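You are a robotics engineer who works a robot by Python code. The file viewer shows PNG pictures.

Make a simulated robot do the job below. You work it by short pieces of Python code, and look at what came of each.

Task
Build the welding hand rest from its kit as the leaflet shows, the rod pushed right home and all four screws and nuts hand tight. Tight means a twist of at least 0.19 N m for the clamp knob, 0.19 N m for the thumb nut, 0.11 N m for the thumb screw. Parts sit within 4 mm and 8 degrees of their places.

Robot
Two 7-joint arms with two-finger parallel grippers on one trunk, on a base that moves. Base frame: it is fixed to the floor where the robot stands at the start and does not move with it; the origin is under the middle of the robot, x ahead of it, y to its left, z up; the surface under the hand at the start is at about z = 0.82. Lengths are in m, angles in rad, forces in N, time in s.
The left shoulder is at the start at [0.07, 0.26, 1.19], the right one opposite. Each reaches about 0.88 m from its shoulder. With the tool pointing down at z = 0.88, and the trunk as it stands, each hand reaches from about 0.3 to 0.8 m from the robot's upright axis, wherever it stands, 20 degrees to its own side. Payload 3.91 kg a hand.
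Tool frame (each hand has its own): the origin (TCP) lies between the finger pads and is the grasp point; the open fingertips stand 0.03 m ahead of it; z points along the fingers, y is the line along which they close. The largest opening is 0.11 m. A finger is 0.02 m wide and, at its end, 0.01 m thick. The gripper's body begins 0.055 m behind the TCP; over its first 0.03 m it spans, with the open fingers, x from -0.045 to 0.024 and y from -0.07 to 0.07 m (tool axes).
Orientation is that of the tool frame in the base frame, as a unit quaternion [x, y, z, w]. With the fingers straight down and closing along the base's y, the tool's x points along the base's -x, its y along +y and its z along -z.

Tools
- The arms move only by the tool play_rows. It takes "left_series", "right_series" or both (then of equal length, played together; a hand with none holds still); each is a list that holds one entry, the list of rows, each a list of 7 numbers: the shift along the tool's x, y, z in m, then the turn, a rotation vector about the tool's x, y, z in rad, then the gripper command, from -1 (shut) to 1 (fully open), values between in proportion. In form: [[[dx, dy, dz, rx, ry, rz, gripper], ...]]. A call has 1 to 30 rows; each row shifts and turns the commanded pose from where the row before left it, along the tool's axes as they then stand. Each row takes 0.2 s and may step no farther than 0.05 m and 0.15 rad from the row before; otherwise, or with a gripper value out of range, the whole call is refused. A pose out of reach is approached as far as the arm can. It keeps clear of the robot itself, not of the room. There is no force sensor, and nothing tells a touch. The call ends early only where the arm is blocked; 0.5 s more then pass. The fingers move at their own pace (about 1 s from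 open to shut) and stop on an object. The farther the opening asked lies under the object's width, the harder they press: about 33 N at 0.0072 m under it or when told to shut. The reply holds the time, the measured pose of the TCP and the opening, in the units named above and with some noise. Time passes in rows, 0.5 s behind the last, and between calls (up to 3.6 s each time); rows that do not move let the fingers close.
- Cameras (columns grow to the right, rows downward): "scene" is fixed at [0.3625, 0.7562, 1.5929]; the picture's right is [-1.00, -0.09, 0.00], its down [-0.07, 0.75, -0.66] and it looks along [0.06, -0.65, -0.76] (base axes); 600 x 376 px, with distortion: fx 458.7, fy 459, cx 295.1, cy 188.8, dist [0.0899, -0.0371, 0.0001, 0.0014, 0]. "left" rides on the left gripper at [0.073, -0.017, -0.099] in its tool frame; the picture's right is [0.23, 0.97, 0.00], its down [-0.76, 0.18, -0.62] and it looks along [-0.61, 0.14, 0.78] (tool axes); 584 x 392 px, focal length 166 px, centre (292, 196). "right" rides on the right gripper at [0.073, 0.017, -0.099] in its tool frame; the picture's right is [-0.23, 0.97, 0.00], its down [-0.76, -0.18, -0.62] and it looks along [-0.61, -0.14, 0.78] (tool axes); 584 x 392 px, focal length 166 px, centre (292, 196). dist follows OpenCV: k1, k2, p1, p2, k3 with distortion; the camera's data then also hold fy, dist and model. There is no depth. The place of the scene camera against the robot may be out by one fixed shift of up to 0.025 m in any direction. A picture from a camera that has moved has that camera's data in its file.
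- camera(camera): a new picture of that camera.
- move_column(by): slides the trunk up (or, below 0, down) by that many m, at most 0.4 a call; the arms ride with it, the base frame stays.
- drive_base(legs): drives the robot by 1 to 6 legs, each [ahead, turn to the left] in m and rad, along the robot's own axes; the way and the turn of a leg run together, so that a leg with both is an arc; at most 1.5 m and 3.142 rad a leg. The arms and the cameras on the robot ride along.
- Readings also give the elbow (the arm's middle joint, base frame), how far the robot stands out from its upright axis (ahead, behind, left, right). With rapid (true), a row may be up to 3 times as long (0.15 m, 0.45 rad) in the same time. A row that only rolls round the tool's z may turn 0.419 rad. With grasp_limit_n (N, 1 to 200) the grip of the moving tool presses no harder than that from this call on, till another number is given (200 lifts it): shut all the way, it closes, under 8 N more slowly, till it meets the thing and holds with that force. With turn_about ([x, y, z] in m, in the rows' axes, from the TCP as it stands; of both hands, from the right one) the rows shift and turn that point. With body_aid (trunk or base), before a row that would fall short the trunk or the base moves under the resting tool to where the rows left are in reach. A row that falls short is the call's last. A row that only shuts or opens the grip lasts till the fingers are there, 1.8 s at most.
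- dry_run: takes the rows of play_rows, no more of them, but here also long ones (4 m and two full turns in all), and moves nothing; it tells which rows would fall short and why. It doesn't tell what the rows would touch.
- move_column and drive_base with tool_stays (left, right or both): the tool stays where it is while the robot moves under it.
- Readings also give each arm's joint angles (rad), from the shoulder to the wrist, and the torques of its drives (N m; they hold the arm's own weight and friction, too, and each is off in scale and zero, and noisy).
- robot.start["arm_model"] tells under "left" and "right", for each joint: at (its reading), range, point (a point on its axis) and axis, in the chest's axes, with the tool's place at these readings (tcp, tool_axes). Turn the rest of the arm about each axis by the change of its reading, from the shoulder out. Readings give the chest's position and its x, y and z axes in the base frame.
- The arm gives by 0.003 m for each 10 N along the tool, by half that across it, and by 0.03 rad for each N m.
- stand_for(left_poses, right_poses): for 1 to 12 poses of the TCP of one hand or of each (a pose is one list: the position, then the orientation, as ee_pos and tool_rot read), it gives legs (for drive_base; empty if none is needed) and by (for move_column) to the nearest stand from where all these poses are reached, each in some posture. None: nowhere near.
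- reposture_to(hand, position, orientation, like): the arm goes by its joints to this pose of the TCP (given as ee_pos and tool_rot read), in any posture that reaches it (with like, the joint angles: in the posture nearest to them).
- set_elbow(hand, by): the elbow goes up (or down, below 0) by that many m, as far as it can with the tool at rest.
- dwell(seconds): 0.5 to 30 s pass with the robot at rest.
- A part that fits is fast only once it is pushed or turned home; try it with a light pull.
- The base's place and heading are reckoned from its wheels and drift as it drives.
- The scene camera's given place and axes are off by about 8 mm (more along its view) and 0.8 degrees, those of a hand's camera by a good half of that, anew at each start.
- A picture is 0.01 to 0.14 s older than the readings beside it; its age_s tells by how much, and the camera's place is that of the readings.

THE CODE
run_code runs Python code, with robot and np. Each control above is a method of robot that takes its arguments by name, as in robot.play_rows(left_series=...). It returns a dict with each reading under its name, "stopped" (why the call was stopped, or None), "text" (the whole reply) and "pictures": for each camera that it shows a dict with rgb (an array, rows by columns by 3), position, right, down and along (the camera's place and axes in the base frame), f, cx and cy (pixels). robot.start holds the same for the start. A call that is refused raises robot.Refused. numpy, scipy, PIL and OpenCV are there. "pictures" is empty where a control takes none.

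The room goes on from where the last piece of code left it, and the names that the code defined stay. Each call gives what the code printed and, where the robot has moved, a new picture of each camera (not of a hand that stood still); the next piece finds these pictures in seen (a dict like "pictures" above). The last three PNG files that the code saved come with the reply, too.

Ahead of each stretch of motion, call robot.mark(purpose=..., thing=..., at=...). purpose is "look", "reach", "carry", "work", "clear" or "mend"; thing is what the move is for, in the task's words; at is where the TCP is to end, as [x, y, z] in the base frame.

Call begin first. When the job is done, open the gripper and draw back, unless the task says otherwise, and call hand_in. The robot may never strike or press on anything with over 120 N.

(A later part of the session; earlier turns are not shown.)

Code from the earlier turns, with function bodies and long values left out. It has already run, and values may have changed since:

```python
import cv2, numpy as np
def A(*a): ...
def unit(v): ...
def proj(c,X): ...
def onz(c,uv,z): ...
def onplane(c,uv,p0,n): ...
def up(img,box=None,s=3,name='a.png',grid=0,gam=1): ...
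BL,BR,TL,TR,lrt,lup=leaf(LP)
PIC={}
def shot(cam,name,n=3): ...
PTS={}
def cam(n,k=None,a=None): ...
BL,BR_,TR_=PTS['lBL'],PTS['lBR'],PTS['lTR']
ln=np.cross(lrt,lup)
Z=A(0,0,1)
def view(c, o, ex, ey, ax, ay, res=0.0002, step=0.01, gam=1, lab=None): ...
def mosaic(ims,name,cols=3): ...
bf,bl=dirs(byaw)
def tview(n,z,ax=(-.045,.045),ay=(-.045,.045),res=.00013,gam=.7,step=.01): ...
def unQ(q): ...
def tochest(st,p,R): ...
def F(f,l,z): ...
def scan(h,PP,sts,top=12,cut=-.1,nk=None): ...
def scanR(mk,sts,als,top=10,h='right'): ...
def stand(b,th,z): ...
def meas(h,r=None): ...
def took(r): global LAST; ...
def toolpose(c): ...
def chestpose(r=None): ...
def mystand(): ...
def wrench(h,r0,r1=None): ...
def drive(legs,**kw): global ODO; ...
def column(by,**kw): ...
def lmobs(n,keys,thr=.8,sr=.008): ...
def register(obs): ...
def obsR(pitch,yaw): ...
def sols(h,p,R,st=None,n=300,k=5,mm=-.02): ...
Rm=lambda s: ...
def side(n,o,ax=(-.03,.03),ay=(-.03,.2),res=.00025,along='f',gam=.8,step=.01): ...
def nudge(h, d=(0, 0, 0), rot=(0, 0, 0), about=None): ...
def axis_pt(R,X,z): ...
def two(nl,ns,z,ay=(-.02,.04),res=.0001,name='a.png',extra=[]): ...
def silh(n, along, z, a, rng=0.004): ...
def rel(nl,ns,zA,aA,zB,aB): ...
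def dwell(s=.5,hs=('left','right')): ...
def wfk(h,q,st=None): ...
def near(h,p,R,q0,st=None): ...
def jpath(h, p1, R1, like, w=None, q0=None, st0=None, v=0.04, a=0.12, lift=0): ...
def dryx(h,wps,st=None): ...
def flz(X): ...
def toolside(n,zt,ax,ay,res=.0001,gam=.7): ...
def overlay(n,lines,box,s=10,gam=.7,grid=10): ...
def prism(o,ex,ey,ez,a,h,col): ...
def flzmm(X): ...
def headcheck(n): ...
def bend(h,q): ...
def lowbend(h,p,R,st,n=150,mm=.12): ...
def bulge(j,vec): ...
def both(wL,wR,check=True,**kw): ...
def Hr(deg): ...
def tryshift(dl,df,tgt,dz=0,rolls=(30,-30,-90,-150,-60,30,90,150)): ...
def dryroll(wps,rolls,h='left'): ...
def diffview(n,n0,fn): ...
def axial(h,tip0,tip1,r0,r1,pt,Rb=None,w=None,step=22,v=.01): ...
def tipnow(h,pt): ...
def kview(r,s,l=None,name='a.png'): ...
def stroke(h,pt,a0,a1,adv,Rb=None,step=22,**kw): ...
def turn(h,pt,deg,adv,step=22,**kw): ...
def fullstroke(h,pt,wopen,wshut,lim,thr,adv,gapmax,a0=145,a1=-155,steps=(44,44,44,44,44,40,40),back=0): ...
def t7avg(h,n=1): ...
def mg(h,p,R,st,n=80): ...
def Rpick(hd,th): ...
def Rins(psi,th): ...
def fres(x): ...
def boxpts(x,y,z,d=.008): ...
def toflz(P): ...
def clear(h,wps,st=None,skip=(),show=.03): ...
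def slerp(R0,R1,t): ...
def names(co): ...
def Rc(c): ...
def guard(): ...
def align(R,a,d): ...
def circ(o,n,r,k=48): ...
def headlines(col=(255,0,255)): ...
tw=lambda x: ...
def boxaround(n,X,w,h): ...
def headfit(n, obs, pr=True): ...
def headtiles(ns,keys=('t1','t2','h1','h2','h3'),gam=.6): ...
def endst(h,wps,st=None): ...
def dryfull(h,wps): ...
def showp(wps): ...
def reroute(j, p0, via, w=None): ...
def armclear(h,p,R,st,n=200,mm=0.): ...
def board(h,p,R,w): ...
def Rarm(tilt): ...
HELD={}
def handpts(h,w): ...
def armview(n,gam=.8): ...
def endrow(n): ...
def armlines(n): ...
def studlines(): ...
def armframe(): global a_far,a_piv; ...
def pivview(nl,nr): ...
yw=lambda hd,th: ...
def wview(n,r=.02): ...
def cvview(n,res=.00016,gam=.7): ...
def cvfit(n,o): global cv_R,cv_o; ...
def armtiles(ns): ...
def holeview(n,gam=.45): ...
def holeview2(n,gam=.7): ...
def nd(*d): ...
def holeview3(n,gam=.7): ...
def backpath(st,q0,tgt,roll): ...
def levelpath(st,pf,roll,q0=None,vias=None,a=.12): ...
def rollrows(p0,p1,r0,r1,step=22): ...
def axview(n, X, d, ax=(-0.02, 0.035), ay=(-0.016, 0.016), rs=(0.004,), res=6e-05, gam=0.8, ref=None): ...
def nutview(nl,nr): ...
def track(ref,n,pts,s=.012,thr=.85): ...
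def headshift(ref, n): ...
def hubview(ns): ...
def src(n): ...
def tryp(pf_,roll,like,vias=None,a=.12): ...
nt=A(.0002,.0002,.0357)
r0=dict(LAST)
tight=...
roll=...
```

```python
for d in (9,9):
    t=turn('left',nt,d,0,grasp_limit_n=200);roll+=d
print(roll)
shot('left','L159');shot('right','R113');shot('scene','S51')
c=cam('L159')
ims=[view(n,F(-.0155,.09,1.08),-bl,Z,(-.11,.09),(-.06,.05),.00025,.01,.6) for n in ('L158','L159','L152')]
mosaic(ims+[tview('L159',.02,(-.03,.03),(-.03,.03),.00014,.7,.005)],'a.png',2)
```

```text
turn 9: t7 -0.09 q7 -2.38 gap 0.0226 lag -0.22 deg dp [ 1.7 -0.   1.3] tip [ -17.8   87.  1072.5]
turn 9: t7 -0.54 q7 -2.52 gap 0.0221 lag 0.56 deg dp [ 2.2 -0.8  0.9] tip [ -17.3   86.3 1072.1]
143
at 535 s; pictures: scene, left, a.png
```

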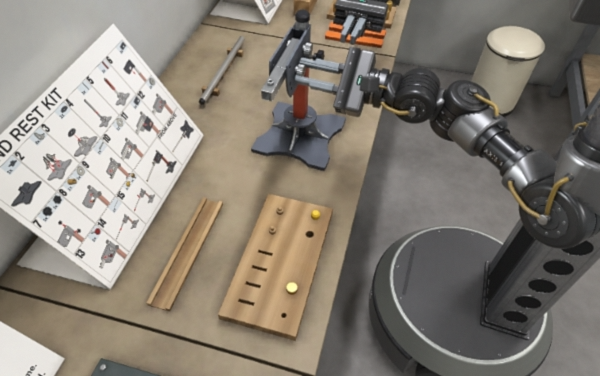

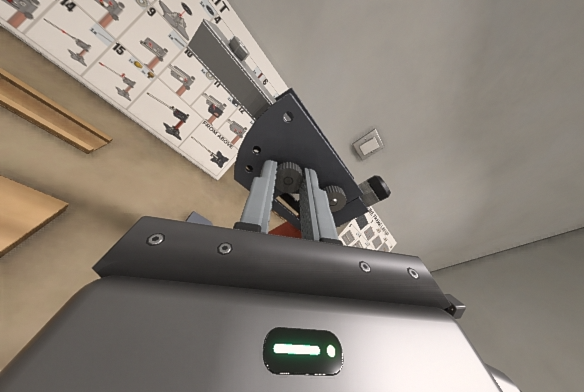

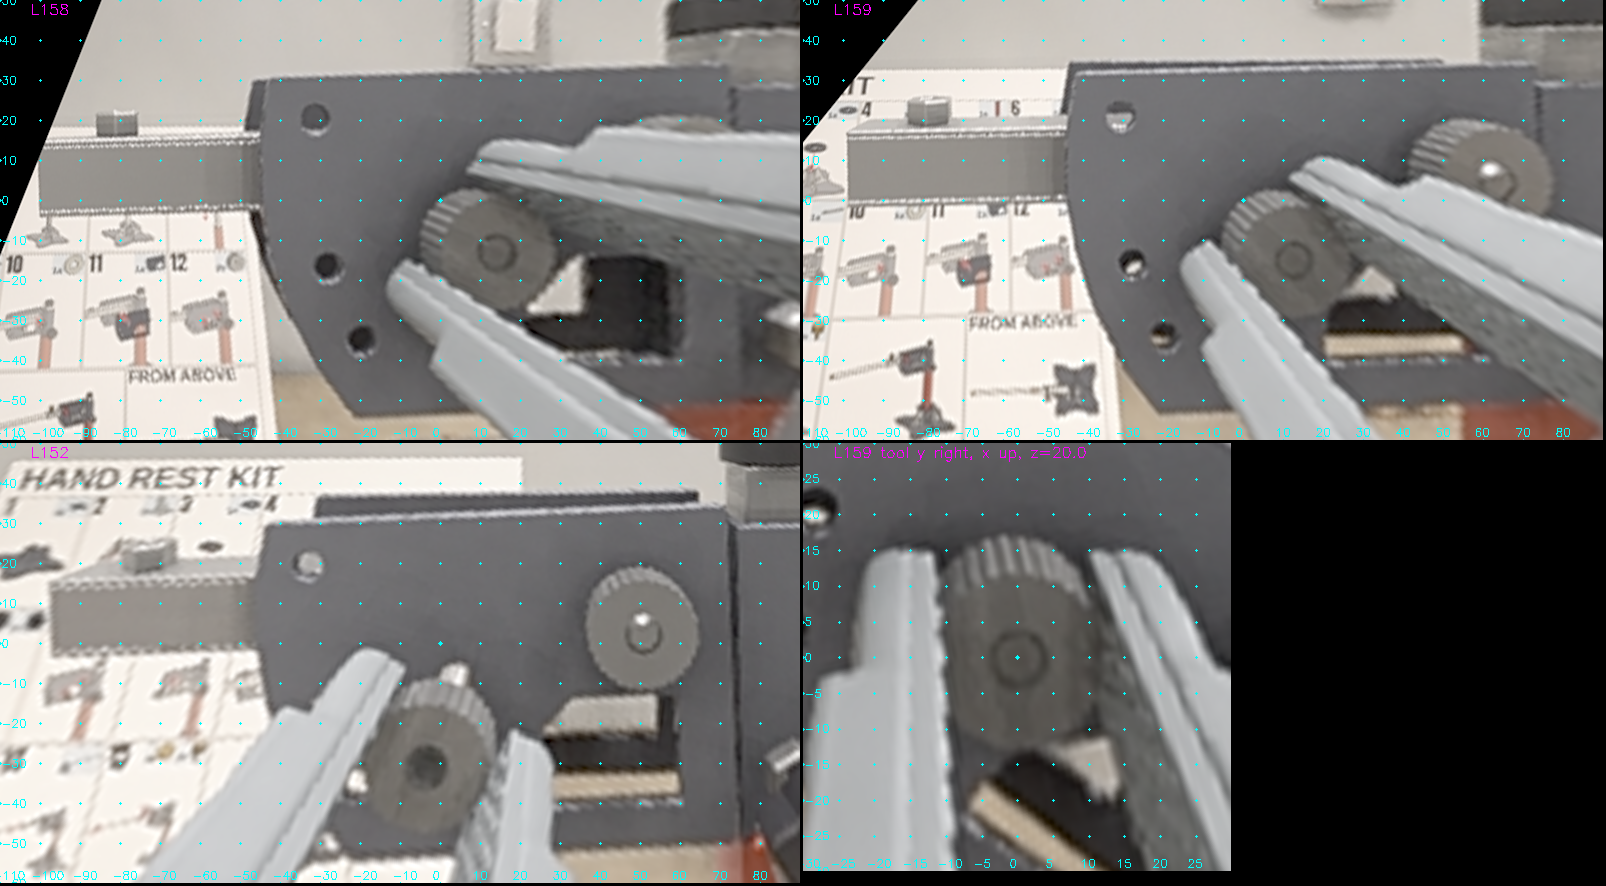

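```python
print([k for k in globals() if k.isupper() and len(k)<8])
print(BL,ln)
import glob
print(type(cam.__globals__.get('PICS',None)))
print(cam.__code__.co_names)
```

```text
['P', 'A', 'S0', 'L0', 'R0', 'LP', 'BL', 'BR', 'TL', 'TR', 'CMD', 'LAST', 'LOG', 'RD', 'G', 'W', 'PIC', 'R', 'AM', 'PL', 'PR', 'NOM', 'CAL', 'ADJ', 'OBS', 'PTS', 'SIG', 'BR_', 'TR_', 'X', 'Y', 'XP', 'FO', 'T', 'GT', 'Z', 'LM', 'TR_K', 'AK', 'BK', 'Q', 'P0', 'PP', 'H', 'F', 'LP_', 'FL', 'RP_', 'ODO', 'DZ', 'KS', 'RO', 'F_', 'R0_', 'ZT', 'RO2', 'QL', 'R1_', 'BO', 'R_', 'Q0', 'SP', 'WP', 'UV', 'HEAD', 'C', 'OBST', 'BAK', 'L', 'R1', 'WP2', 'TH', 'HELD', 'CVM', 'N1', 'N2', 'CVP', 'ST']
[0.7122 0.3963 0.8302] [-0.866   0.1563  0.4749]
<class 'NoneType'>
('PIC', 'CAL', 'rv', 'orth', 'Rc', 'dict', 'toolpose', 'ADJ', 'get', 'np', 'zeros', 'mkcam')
at 535 s; pictures: none, as the robot has not moved
```

```python
print(BL,BR,TL,TR)
ex=unit(BR-BL);ey=unit(TL-BL);wd=np.linalg.norm(BR-BL);ht=np.linalg.norm(TL-BL);print(wd,ht)
X=BL+ex*wd*.35+ey*ht*.15
sc=[]
for n in PIC:
    try:
        c=cam(n);uv=proj(c,np.array([X,X+ex*.01,X+ey*.01]))
        if np.isfinite(uv).all() and (X-c['position'])@c['along']>0 and 20<uv[0,0]<560 and 10<uv[0,1]<215:
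            J=np.array([uv[1]-uv[0],uv[2]-uv[0]]);sc.append((round(float(np.linalg.svd(J)[1][1]),2),n))
    except Exception as e: pass
sc.sort(reverse=True);print(sc[:25])
ims=[view(n,BL,ex,ey,(0,wd),(0,ht*.36),.0003,None,.9) for s_,n in sc[:4]]
mosaic(ims,'a.png',1)
```

```text
[0.7122 0.3963 0.8302] [ 0.6331 -0.0188  0.8277] [0.8607 0.3659 1.0879] [ 0.7808 -0.0474  1.0879]
0.4226456704199471 0.29896329071731853
[(13.85, 'Lf3b'), (13.81, 'Lf3'), (10.5, 'L112'), (8.58, 'L87'), (6.33, 'L86'), (5.92, 'L141'), (5.86, 'L142'), (5.84, 'L140'), (5.83, 'L139'), (5.82, 'L138'), (5.75, 'L137'), (5.69, 'L159'), (5.61, 'L47'), (5.53, 'L156'), (5.52, 'L155'), (4.28, 'S9'), (4.28, 'S8'), (4.28, 'S7'), (4.28, 'S6'), (4.28, 'S51'), (4.28, 'S50'), (4.28, 'S5'), (4.28, 'S49'), (4.28, 'S48'), (4.28, 'S47')]
at 535 s; pictures: a.png
```

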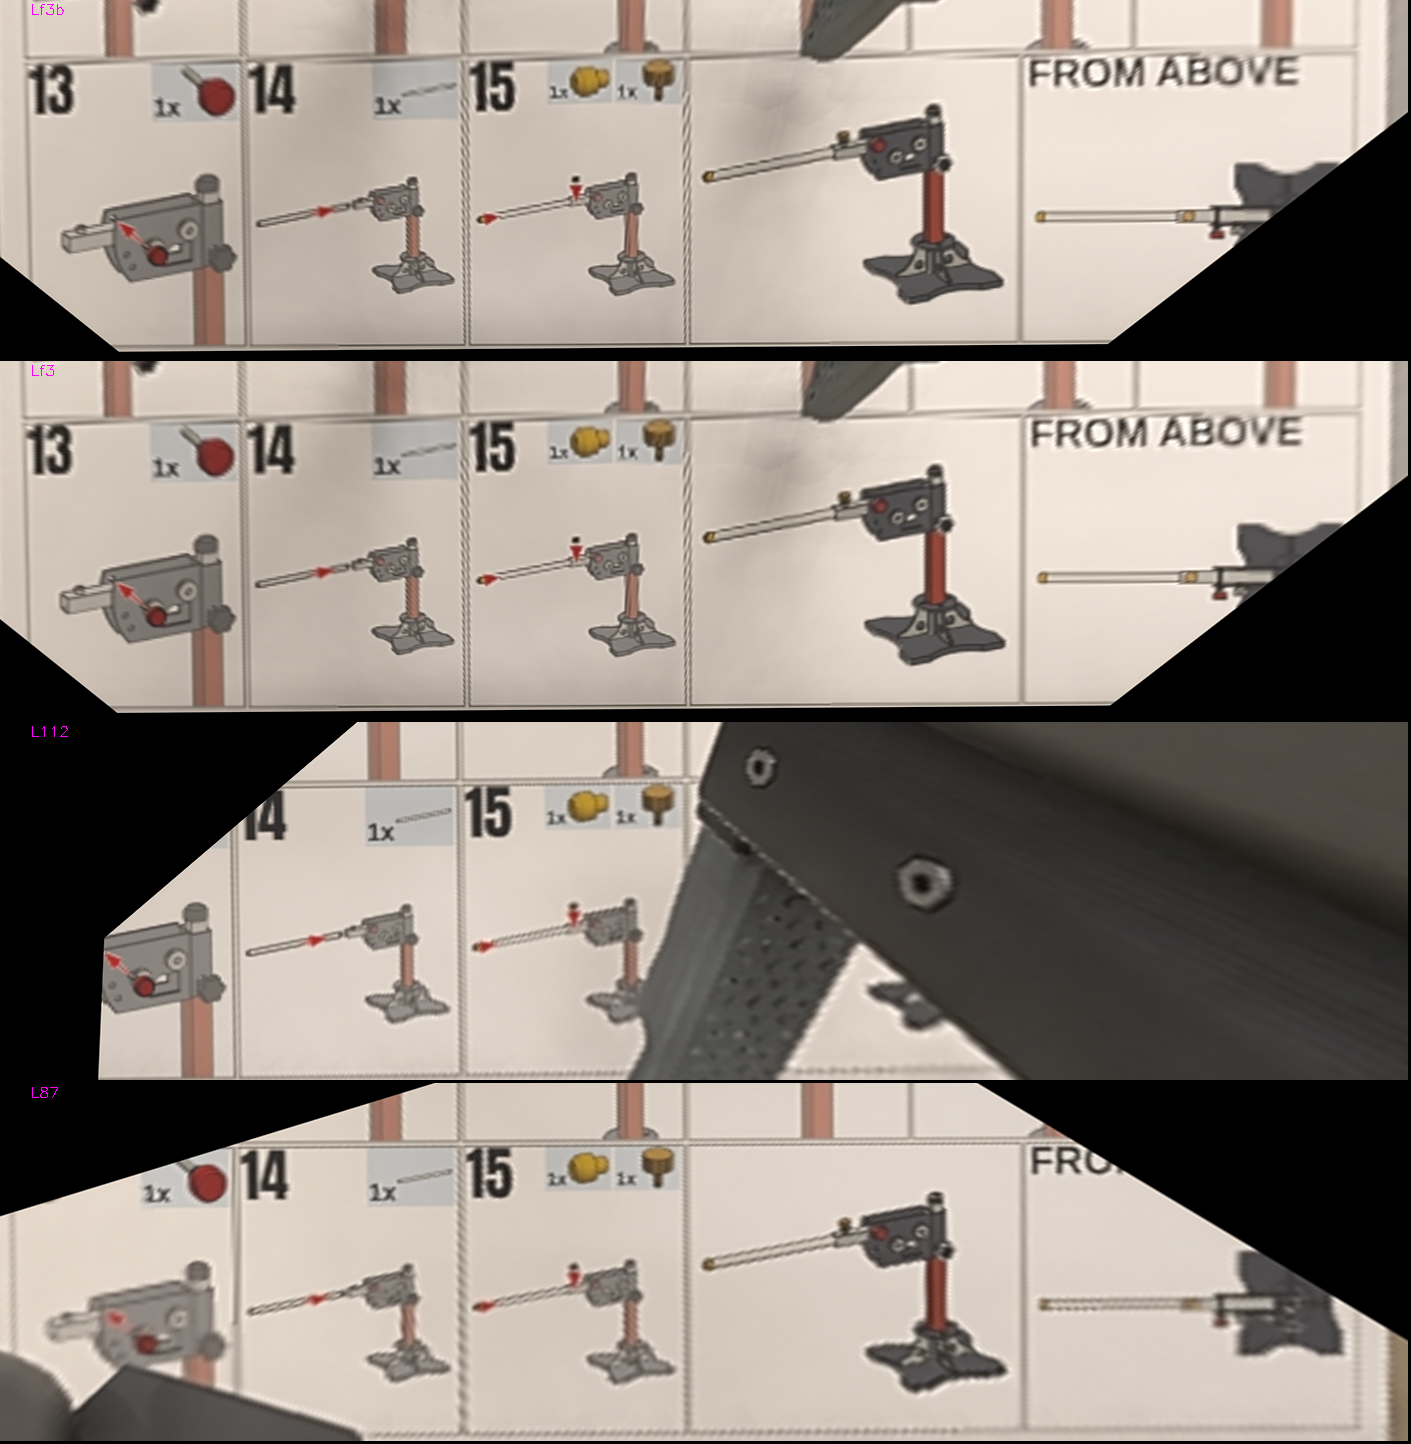

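```python
ims=[]
for n in ('Lf3b','Lf3','L112'):
    ims.append(view(n,BL,ex,ey,(.07,.21),(.03,.095),.00008,None,1.2))
mosaic(ims[:2],'a.png',1)
ims=[view('Lf3b',BL,ex,ey,(.205,.405),(.01,.085),.00011,None,1.2),view('Lf3',BL,ex,ey,(.005,.205),(.02,.095),.00011,None,1.2)]
mosaic(ims,'b.png',1)
```

```text
at 535 s; pictures: a.png, b.png
```

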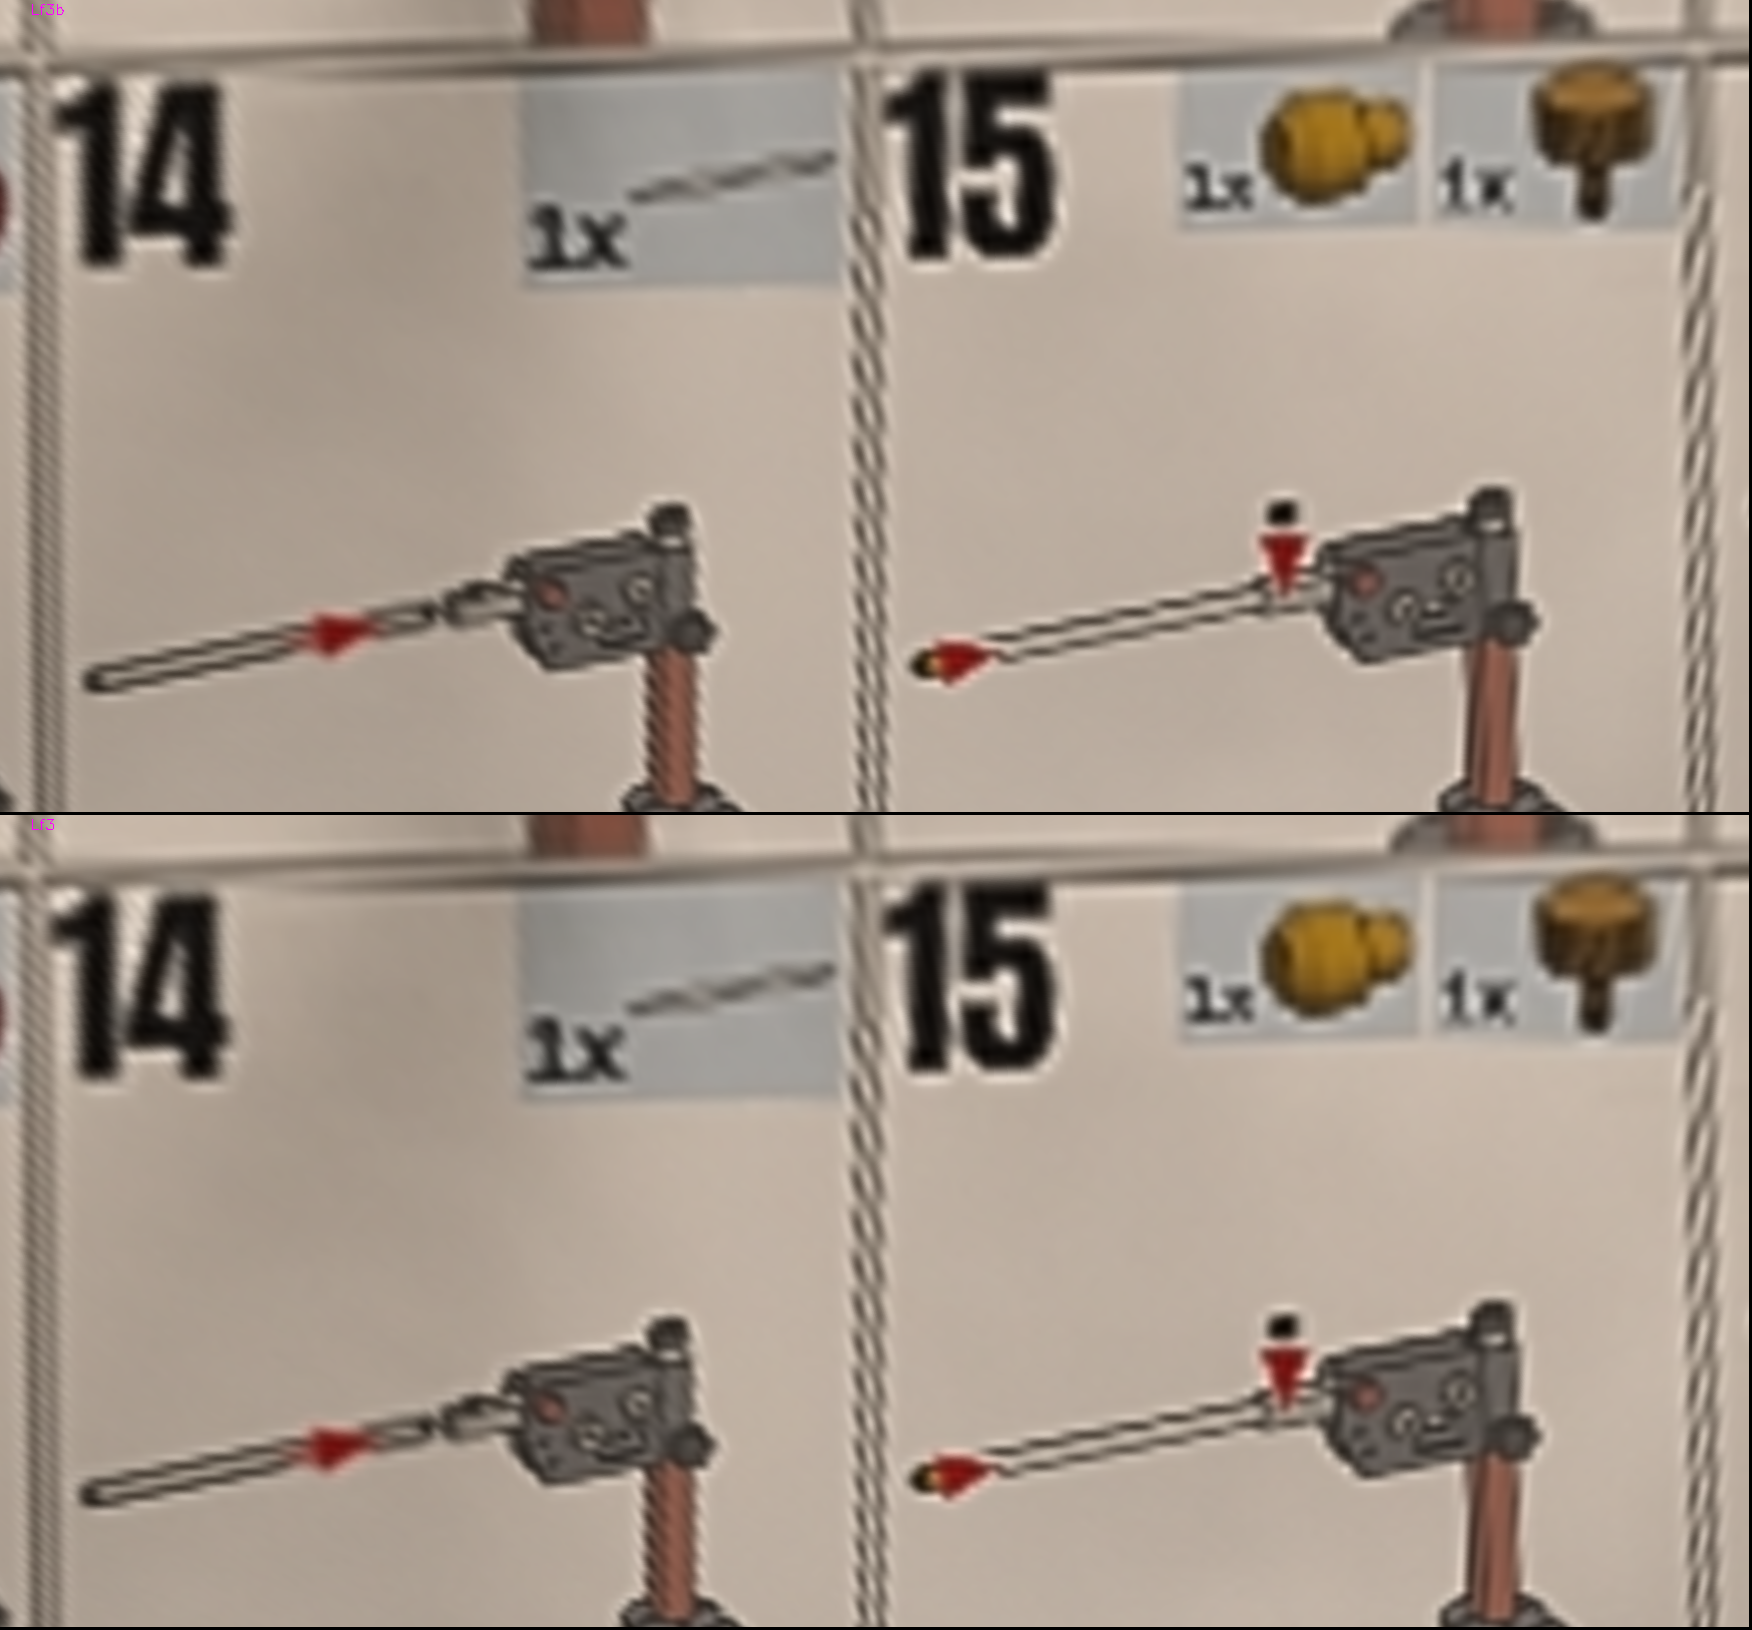

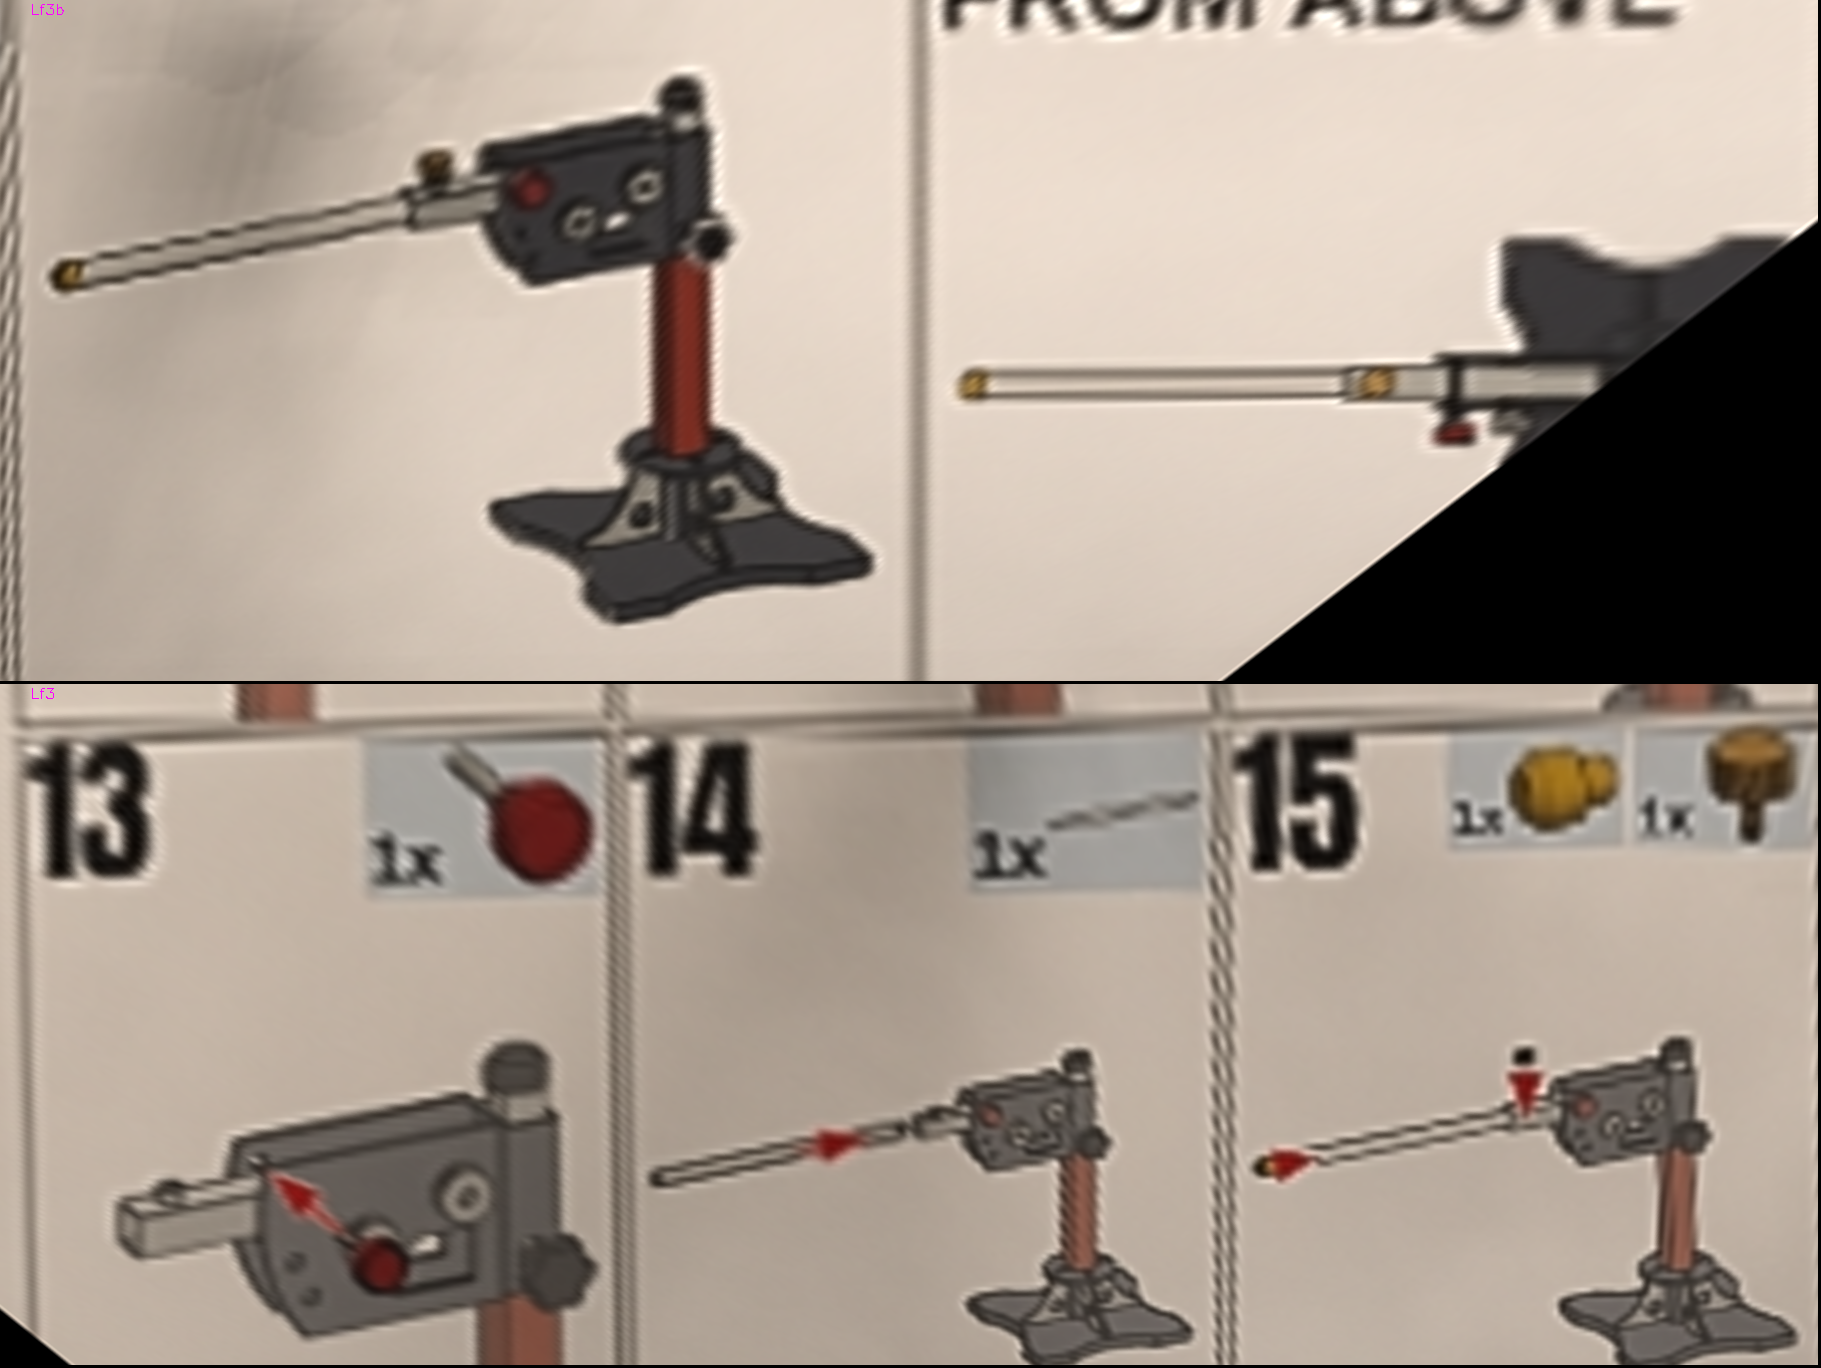

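```python
def bestviews(X,d1,d2,k=12,ymax=392):
    sc=[]
    for n in PIC:
        try:
            c=cam(n);uv=proj(c,np.array([X,X+d1*.01,X+d2*.01]))
            h_,w_=c['rgb'].shape[:2]
            if not(np.isfinite(uv).all() and (X-c['position'])@c['along']>0 and 8<uv[0,0]<w_-8 and 8<uv[0,1]<h_-8):continue
            if n[0]=='L' and uv[0,1]>215 and uv[0,0]>60:continue
            if n[0]=='R' and uv[0,1]>225 and 100<uv[0,0]<470:continue
            J=np.array([uv[1]-uv[0],uv[2]-uv[0]]);sc.append((round(float(np.sqrt(np.prod(np.linalg.svd(J)[1]))),2),n))
        except Exception as e: pass
    sc.sort(reverse=True);return sc[:k]
rA=A(.665,-.13,.85);rB=A(.62,-.40,.85);print(flzmm(rA),flzmm(rB))
print({k:np.round(x,4) for k,x in PTS.items()})
for X in (rA,rB,A(.279,-.1967,.876)):
    print(bestviews(X,bl,bf));print(bestviews(X,bl,Z))
```

```text
[274.  -25.4 850. ] [ 295.2 -298.3  850. ]
{'W1': array([0.4246, 0.2088, 0.8508]), 'W2': array([0.4336, 0.2578, 0.8511]), 'N1': array([0.3685, 0.2978, 0.8551]), 'N2': array([0.3837, 0.3347, 0.8548]), 'TS': array([0.3842, 0.3793, 0.8483]), 'tip': array([0.3523, 0.2122, 0.8521]), 'cap': array([0.3605, 0.2561, 0.85  ]), 'tFR': array([0.4545, 0.1619, 0.8379]), 'tFL': array([0.5066, 0.4372, 0.8384]), 'tNL': array([0.3703, 0.4636, 0.8376]), 'cpiv': array([0.5941, 0.2128, 0.836 ]), 'cmid': array([0.5868, 0.2595, 0.8344]), 'ch1': array([0.6239, 0.2877, 0.8332]), 'ch2': array([0.5872, 0.2926, 0.8343]), 'ch3': array([0.5683, 0.2881, 0.8332]), 'disc': array([0.6073, 0.3778, 0.8357]), 'sp': array([0.5018, 0.0719, 0.8463]), 'lBR': array([ 0.6344, -0.0141,  0.8239]), 'lBL': array([0.7123, 0.3999, 0.8266]), 'lTR': array([ 0.7818, -0.042 ,  1.0854]), 'aboss': array([0.5737, 0.012 , 0.8448]), 'hboss': array([ 0.4039, -0.3895,  0.8553]), 'hh1':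 array([ 0.4621, -0.2704,  0.8258]), 'hh2': array([ 0.4263, -0.2718,  0.8244]), 'hh3': array([ 0.4077, -0.2796,  0.8255]), 'red': array([ 0.549 , -0.253 ,  0.9616]), 'pin': array([ 0.279 , -0.1967,  0.8763]), 'sock': array([ 0.4037, -0.04  ,  0.8822]), 'lf0': array([0.8412, 0.3685, 1.0555]), 'lf1': array([0.7978, 0.3749, 0.9779]), 'lf3': array([0.767 , 0.3442, 0.9358]), 'lf5': array([0.7833, 0.304 , 0.9773]), 'lf6': array([0.7974, 0.2722, 1.0116]), 'lf7': array([0.7531, 0.2749, 0.9355]), 'lf9': array([0.7692, 0.2347, 0.9766]), 'lf10': array([0.7836, 0.2028, 1.0113]), 'lf11': array([0.7396, 0.2066, 0.9352]), 'lf12': array([0.7999, 0.1579, 1.0535]), 'lf13': array([0.7559, 0.1663, 0.976 ]), 'lf14': array([0.7706, 0.1343, 1.0108]), 'lf16': array([0.7865, 0.089 , 1.0529]), 'lf19': array([0.7136, 0.073 , 0.9346]), 'lf20': array([0.7726, 0.0217, 1.0522]), 'lf21': array([0.7296, 0.0317, 0.9749]), 'lf22': array([ 0.7441, -0.0002,  1.0099]), 'lf23': array([0.7008, 0.0073, 0.9343]), 'lf24': array([0.7532, 0.3803, 0.9005]), 'lf25': array([0.7395, 0.3111, 0.8999]), 'lf26': array([0.7259, 0.2429, 0.8993]), 'lf27': array([0.7212, 0.3467, 0.8575]), 'lf28': array([0.7136, 0.2729, 0.8685]), 'lf29': array([0.7005, 0.2068, 0.8681]), 'lf30': array([0.6902, 0.209 , 0.8499]), 'lf31': array([0.6913, 0.1227, 0.8807]), 'lf32': array([0.6742, 0.1185, 0.852 ]), 'lf33': array([0.6927, 0.0708, 0.8986]), 'lf34': array([0.6582, 0.0124, 0.8601]), 'sF': array([ 0.4556, -0.0521,  0.8325]), 'sL': array([0.4175, 0.0113, 0.8322]), 'sR': array([ 0.3926, -0.0902,  0.8329]), 'bFR': array([ 0.4688, -0.147 ,  0.8318]), 'bNL': array([0.3382, 0.0695, 0.8299]), 'tNR': array([0.3178, 0.1894, 0.8396]), 'G4': array([0.4426, 0.414 , 0.8977]), 'G3': array([0.4357, 0.3795, 0.898 ]), 'G2': array([0.4294, 0.3453, 0.8977])}
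[(9.33, 'R15'), (8.8, 'R20'), (6.36, 'R79'), (6.36, 'R67'), (6.36, 'R112'), (6.35, 'R97'), (6.35, 'R95'), (6.35, 'R93'), (6.35, 'R83'), (6.35, 'R64'), (6.34, 'R94'), (6.34, 'R87')]
[(9.18, 'R15'), (8.96, 'R20'), (8.21, 'L28'), (7.88, 'L27'), (7.18, 'L106'), (7.04, 'R79'), (7.03, 'R97'), (7.03, 'R95'), (7.03, 'R94'), (7.03, 'R93'), (7.03, 'R83'), (7.03, 'R71')]
[(7.7, 'R18'), (5.95, 'R17'), (2.84, 'L154'), (2.8, 'R28'), (2.79, 'L153'), (2.77, 'L136'), (2.74, 'L152'), (2.73, 'R27'), (2.73, 'L135'), (2.72, 'R26'), (2.72, 'L134'), (2.71, 'R25')]
[(7.6, 'R18'), (6.29, 'R17'), (3.59, 'L110'), (3.57, 'L154'), (3.54, 'L153'), (3.5, 'L65'), (3.5, 'L63'), (3.5, 'L109'), (3.49, 'L152'), (3.47, 'L64'), (3.46, 'R28'), (3.45, 'L108')]
[(12.44, 'R28'), (10.22, 'L84'), (10.12, 'L66_0'), (9.4, 'R27'), (9.39, 'R30'), (9.35, 'R31'), (9.33, 'R29'), (9.31, 'R32'), (9.27, 'R33'), (6.58, 'R0b'), (6.58, 'R0'), (5.86, 'R12')]
[(7.26, 'L66_0'), (5.51, 'R30'), (5.5, 'R33'), (5.5, 'R32'), (5.5, 'R31'), (5.49, 'R12'), (5.48, 'R29'), (5.05, 'R28'), (4.01, 'L84'), (3.23, 'R27'), (2.62, 'L86'), (2.39, 'L100')]
at 535 s; pictures: none, as the robot has not moved
```

```python
def crop(n,X,r=40,s=6,gam=.8):
    c=cam(n);u,v_=np.round(proj(c,np.array([X]))[0]).astype(int);h_,w_=c['rgb'].shape[:2]
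    x0=int(np.clip(u-r,0,w_-2*r));y0=int(np.clip(v_-r,0,h_-2*r))
    im=up(c['rgb'],np.array([x0,y0,x0+2*r,y0+2*r]),s,None,20,gam);cv2.putText(im,n,(30,30),0,.7,(255,0,255),2);return im
mosaic([crop(n,rA,36) for n in('R15','R20','L28','L106','R112')]+[crop(n,rB,36) for n in('R18','R17','L110')],'a.png',4)
mosaic([crop(n,PTS['pin'],36) for n in('R28','L84','L66_0','R27','R30','R12','R0b','L152')],'b.png',4)
```

```text
Traceback (most recent call last):
  File "code251", line 5, in <module>
    mosaic([crop(n,rA,36) for n in('R15','R20','L28','L106','R112')]+[crop(n,rB,36) for n in('R18','R17','L110')],'a.png',4)
            ~~~~^^^^^^^^^
  File "code251", line 4, in crop
    im=up(c['rgb'],np.array([x0,y0,x0+2*r,y0+2*r]),s,None,20,gam);cv2.putText(im,n,(30,30),0,.7,(255,0,255),2);return im
ValueError: The truth value of an array with more than one element is ambiguous. Use a.any() or a.all()
at 535 s; pictures: none, as the robot has not moved
```

```python
def crop(n,X,r=40,s=6,gam=.8):
    c=cam(n);u,v_=np.round(proj(c,np.array([X]))[0]).astype(int);h_,w_=c['rgb'].shape[:2]
    x0=int(np.clip(u-r,0,w_-2*r));y0=int(np.clip(v_-r,0,h_-2*r))
    im=up(c['rgb'],(x0,y0,x0+2*r,y0+2*r),s,None,20,gam);cv2.putText(im,n,(30,30),0,.7,(255,0,255),2);return im
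mosaic([crop(n,rA,36) for n in('R15','R20','L28','L106','R112')]+[crop(n,rB,36) for n in('R18','R17','L110')],'a.png',4)
mosaic([crop(n,PTS['pin'],36) for n in('R28','L84','L66_0','R27','R30','R12','R0b','L152')],'b.png',4)
```

```text
at 535 s; pictures: a.png, b.png
```

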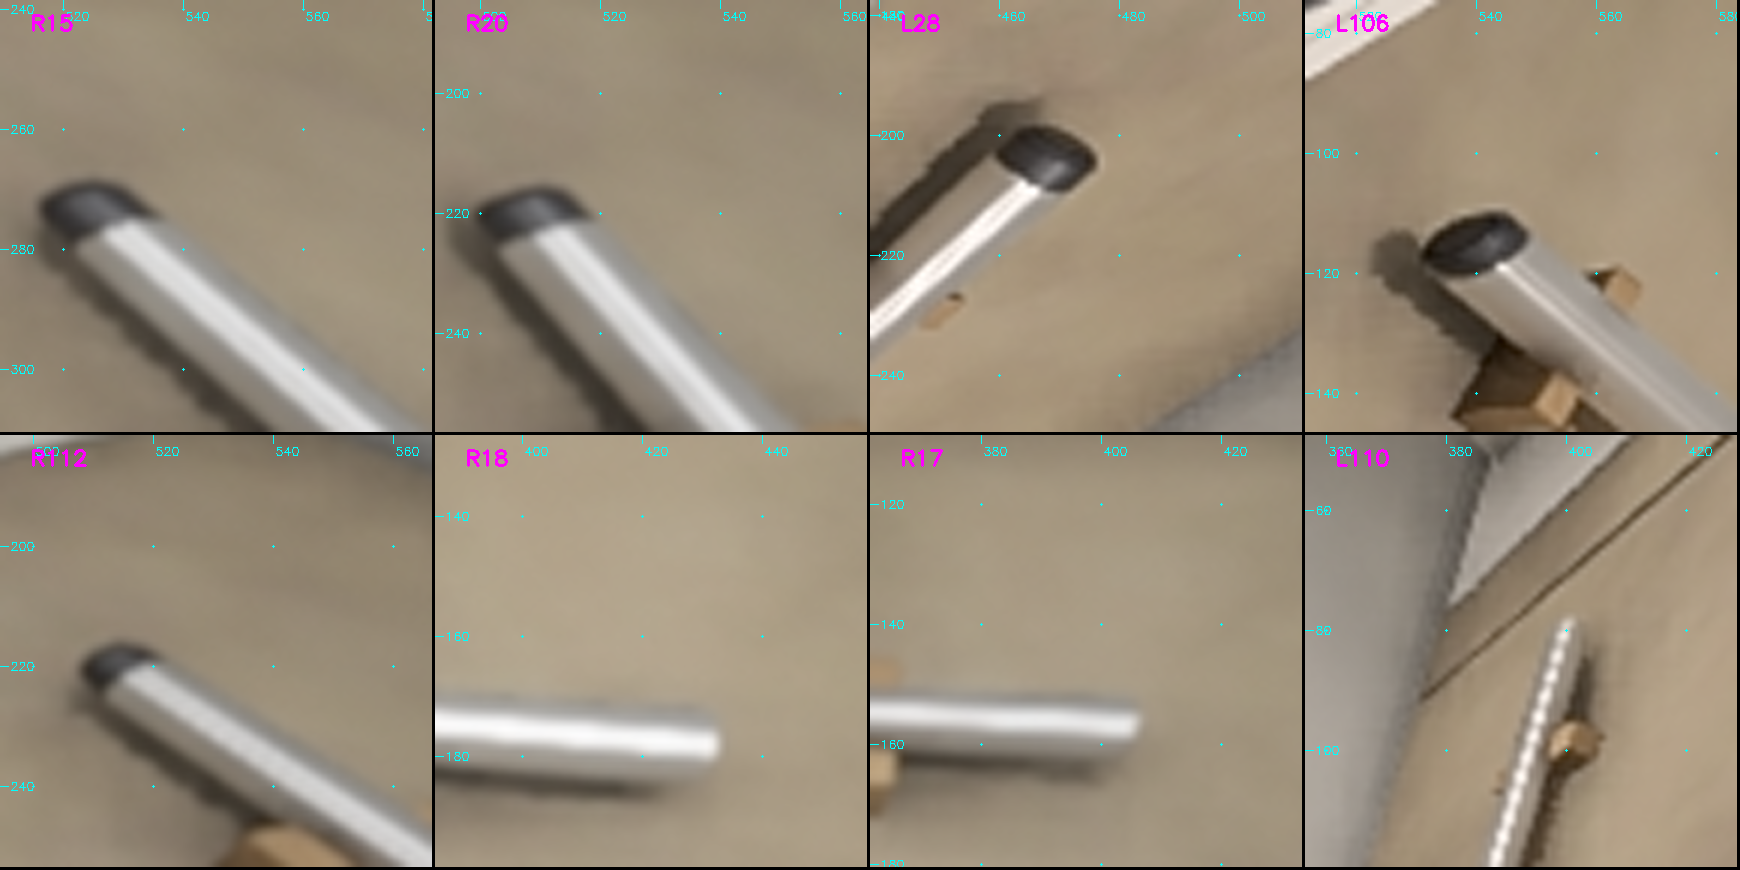

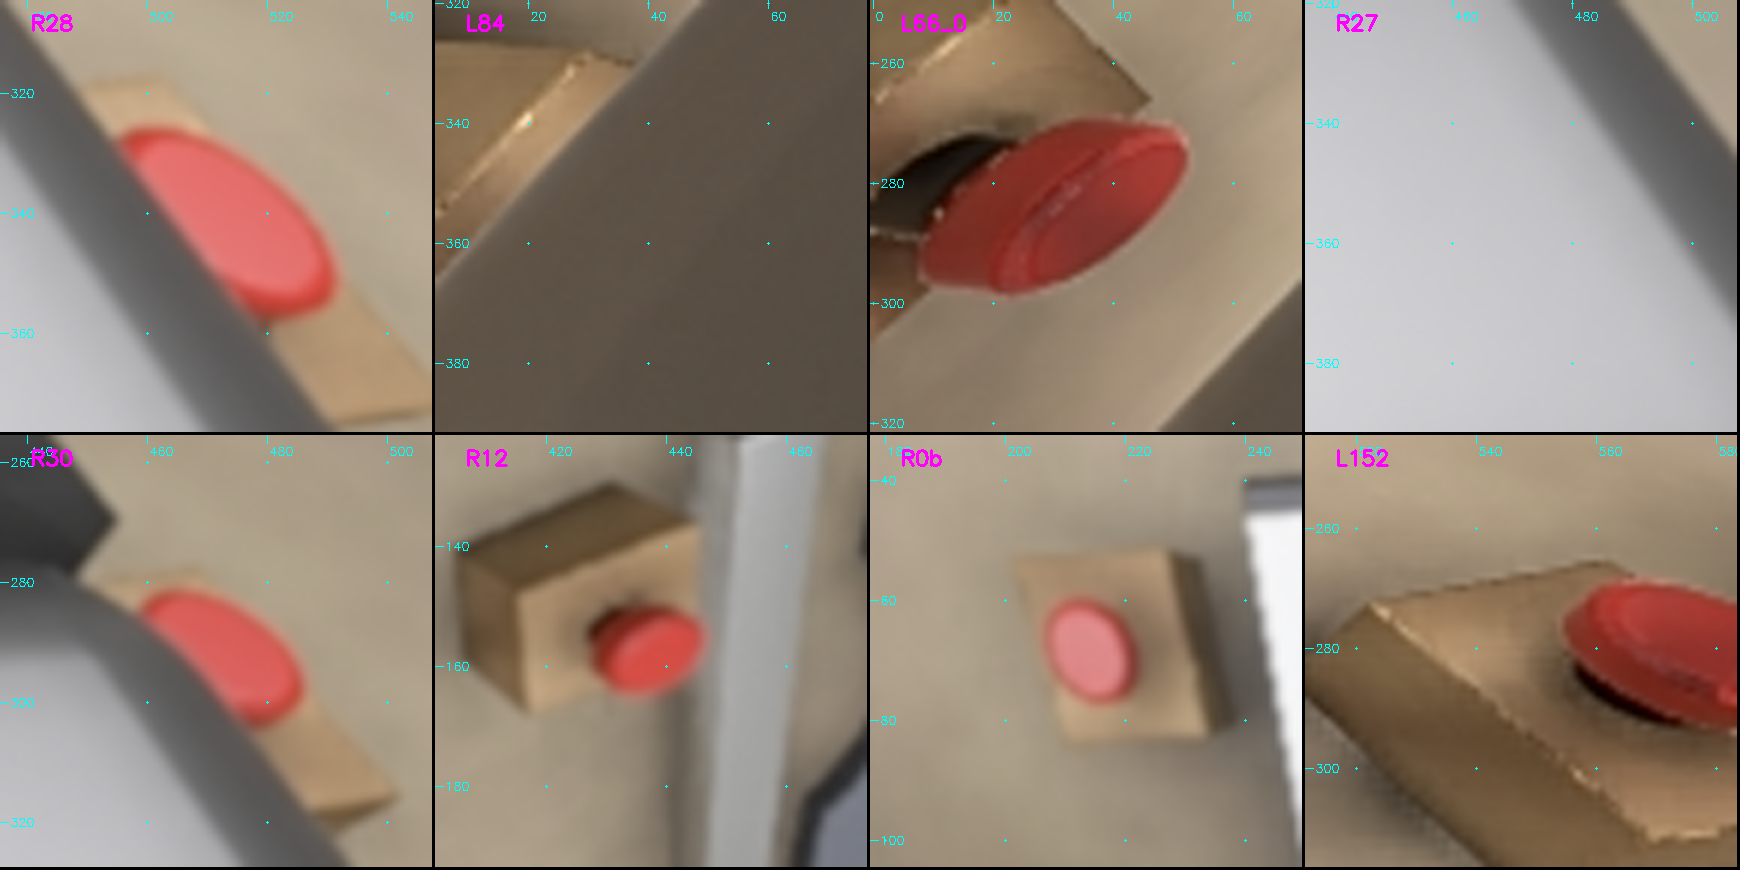

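```python
def tri(obs):
    M=np.zeros((3,3));b=np.zeros(3);rs=[]
    for n,uv in obs:
        c=cam(n);d=unit(onplane(c,uv,c['position']+c['along']*.1,c['along'])-c['position']) if False else None
        X=onz(c,uv,0.0);d=unit(np.array(X).reshape(3)-c['position']);Pm=np.eye(3)-np.outer(d,d);M+=Pm;b+=Pm@c['position'];rs.append((c,Pm))
    X=np.linalg.solve(M,b);return X,[round(float(np.linalg.norm(Pm@(X-c['position'])))*1e3,1) for c,Pm in rs]
X,e=tri([('R15',(524.5,271.5)),('R20',(508,219)),('L28',(469,202)),('L106',(538,114.5)),('R112',(513.5,219))]);print(flzmm(X),e);rA=X
X,e=tri([('R18',(432,177.5)),('R17',(406,157)),('L110',(400.3,79))]);print(flzmm(X),e);rB=X
print(np.linalg.norm(rA-rB))
rd=unit(rA-rB);rn=unit(np.cross(rd,Z))
ims=[view(n,rB,rd,rn,(-.02,.32),(-.03,.03),.0002,.01,.8) for n in('R18','R17','S51')]+[view(n,rB,rd,Z,(-.02,.32),(-.04,.02),.0002,.01,.8) for n in('L154','R112','R15')]
mosaic(ims,'a.png',1)
mosaic([side(n,PTS['pin'],(-.035,.035),(-.06,.015),.00015,al,step=.005) for n,al in(('L66_0','l'),('R12','l'),('L151','l'),('S51','l'))]+[view(n,PTS['pin'],-bl,bf,(-.035,.035),(-.035,.035),.00015,.005,.8) for n in ('R0b','R30','R12','L151')],'b.png',4)
```

```text
[267.2 -15.2 836.7] [1.5, 1.2, 0.6, 1.2, 1.3]
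[ 285.5 -312.9  838. ] [0.6, 0.7, 1.3]
0.298233163330273
at 535 s; pictures: a.png, b.png
```

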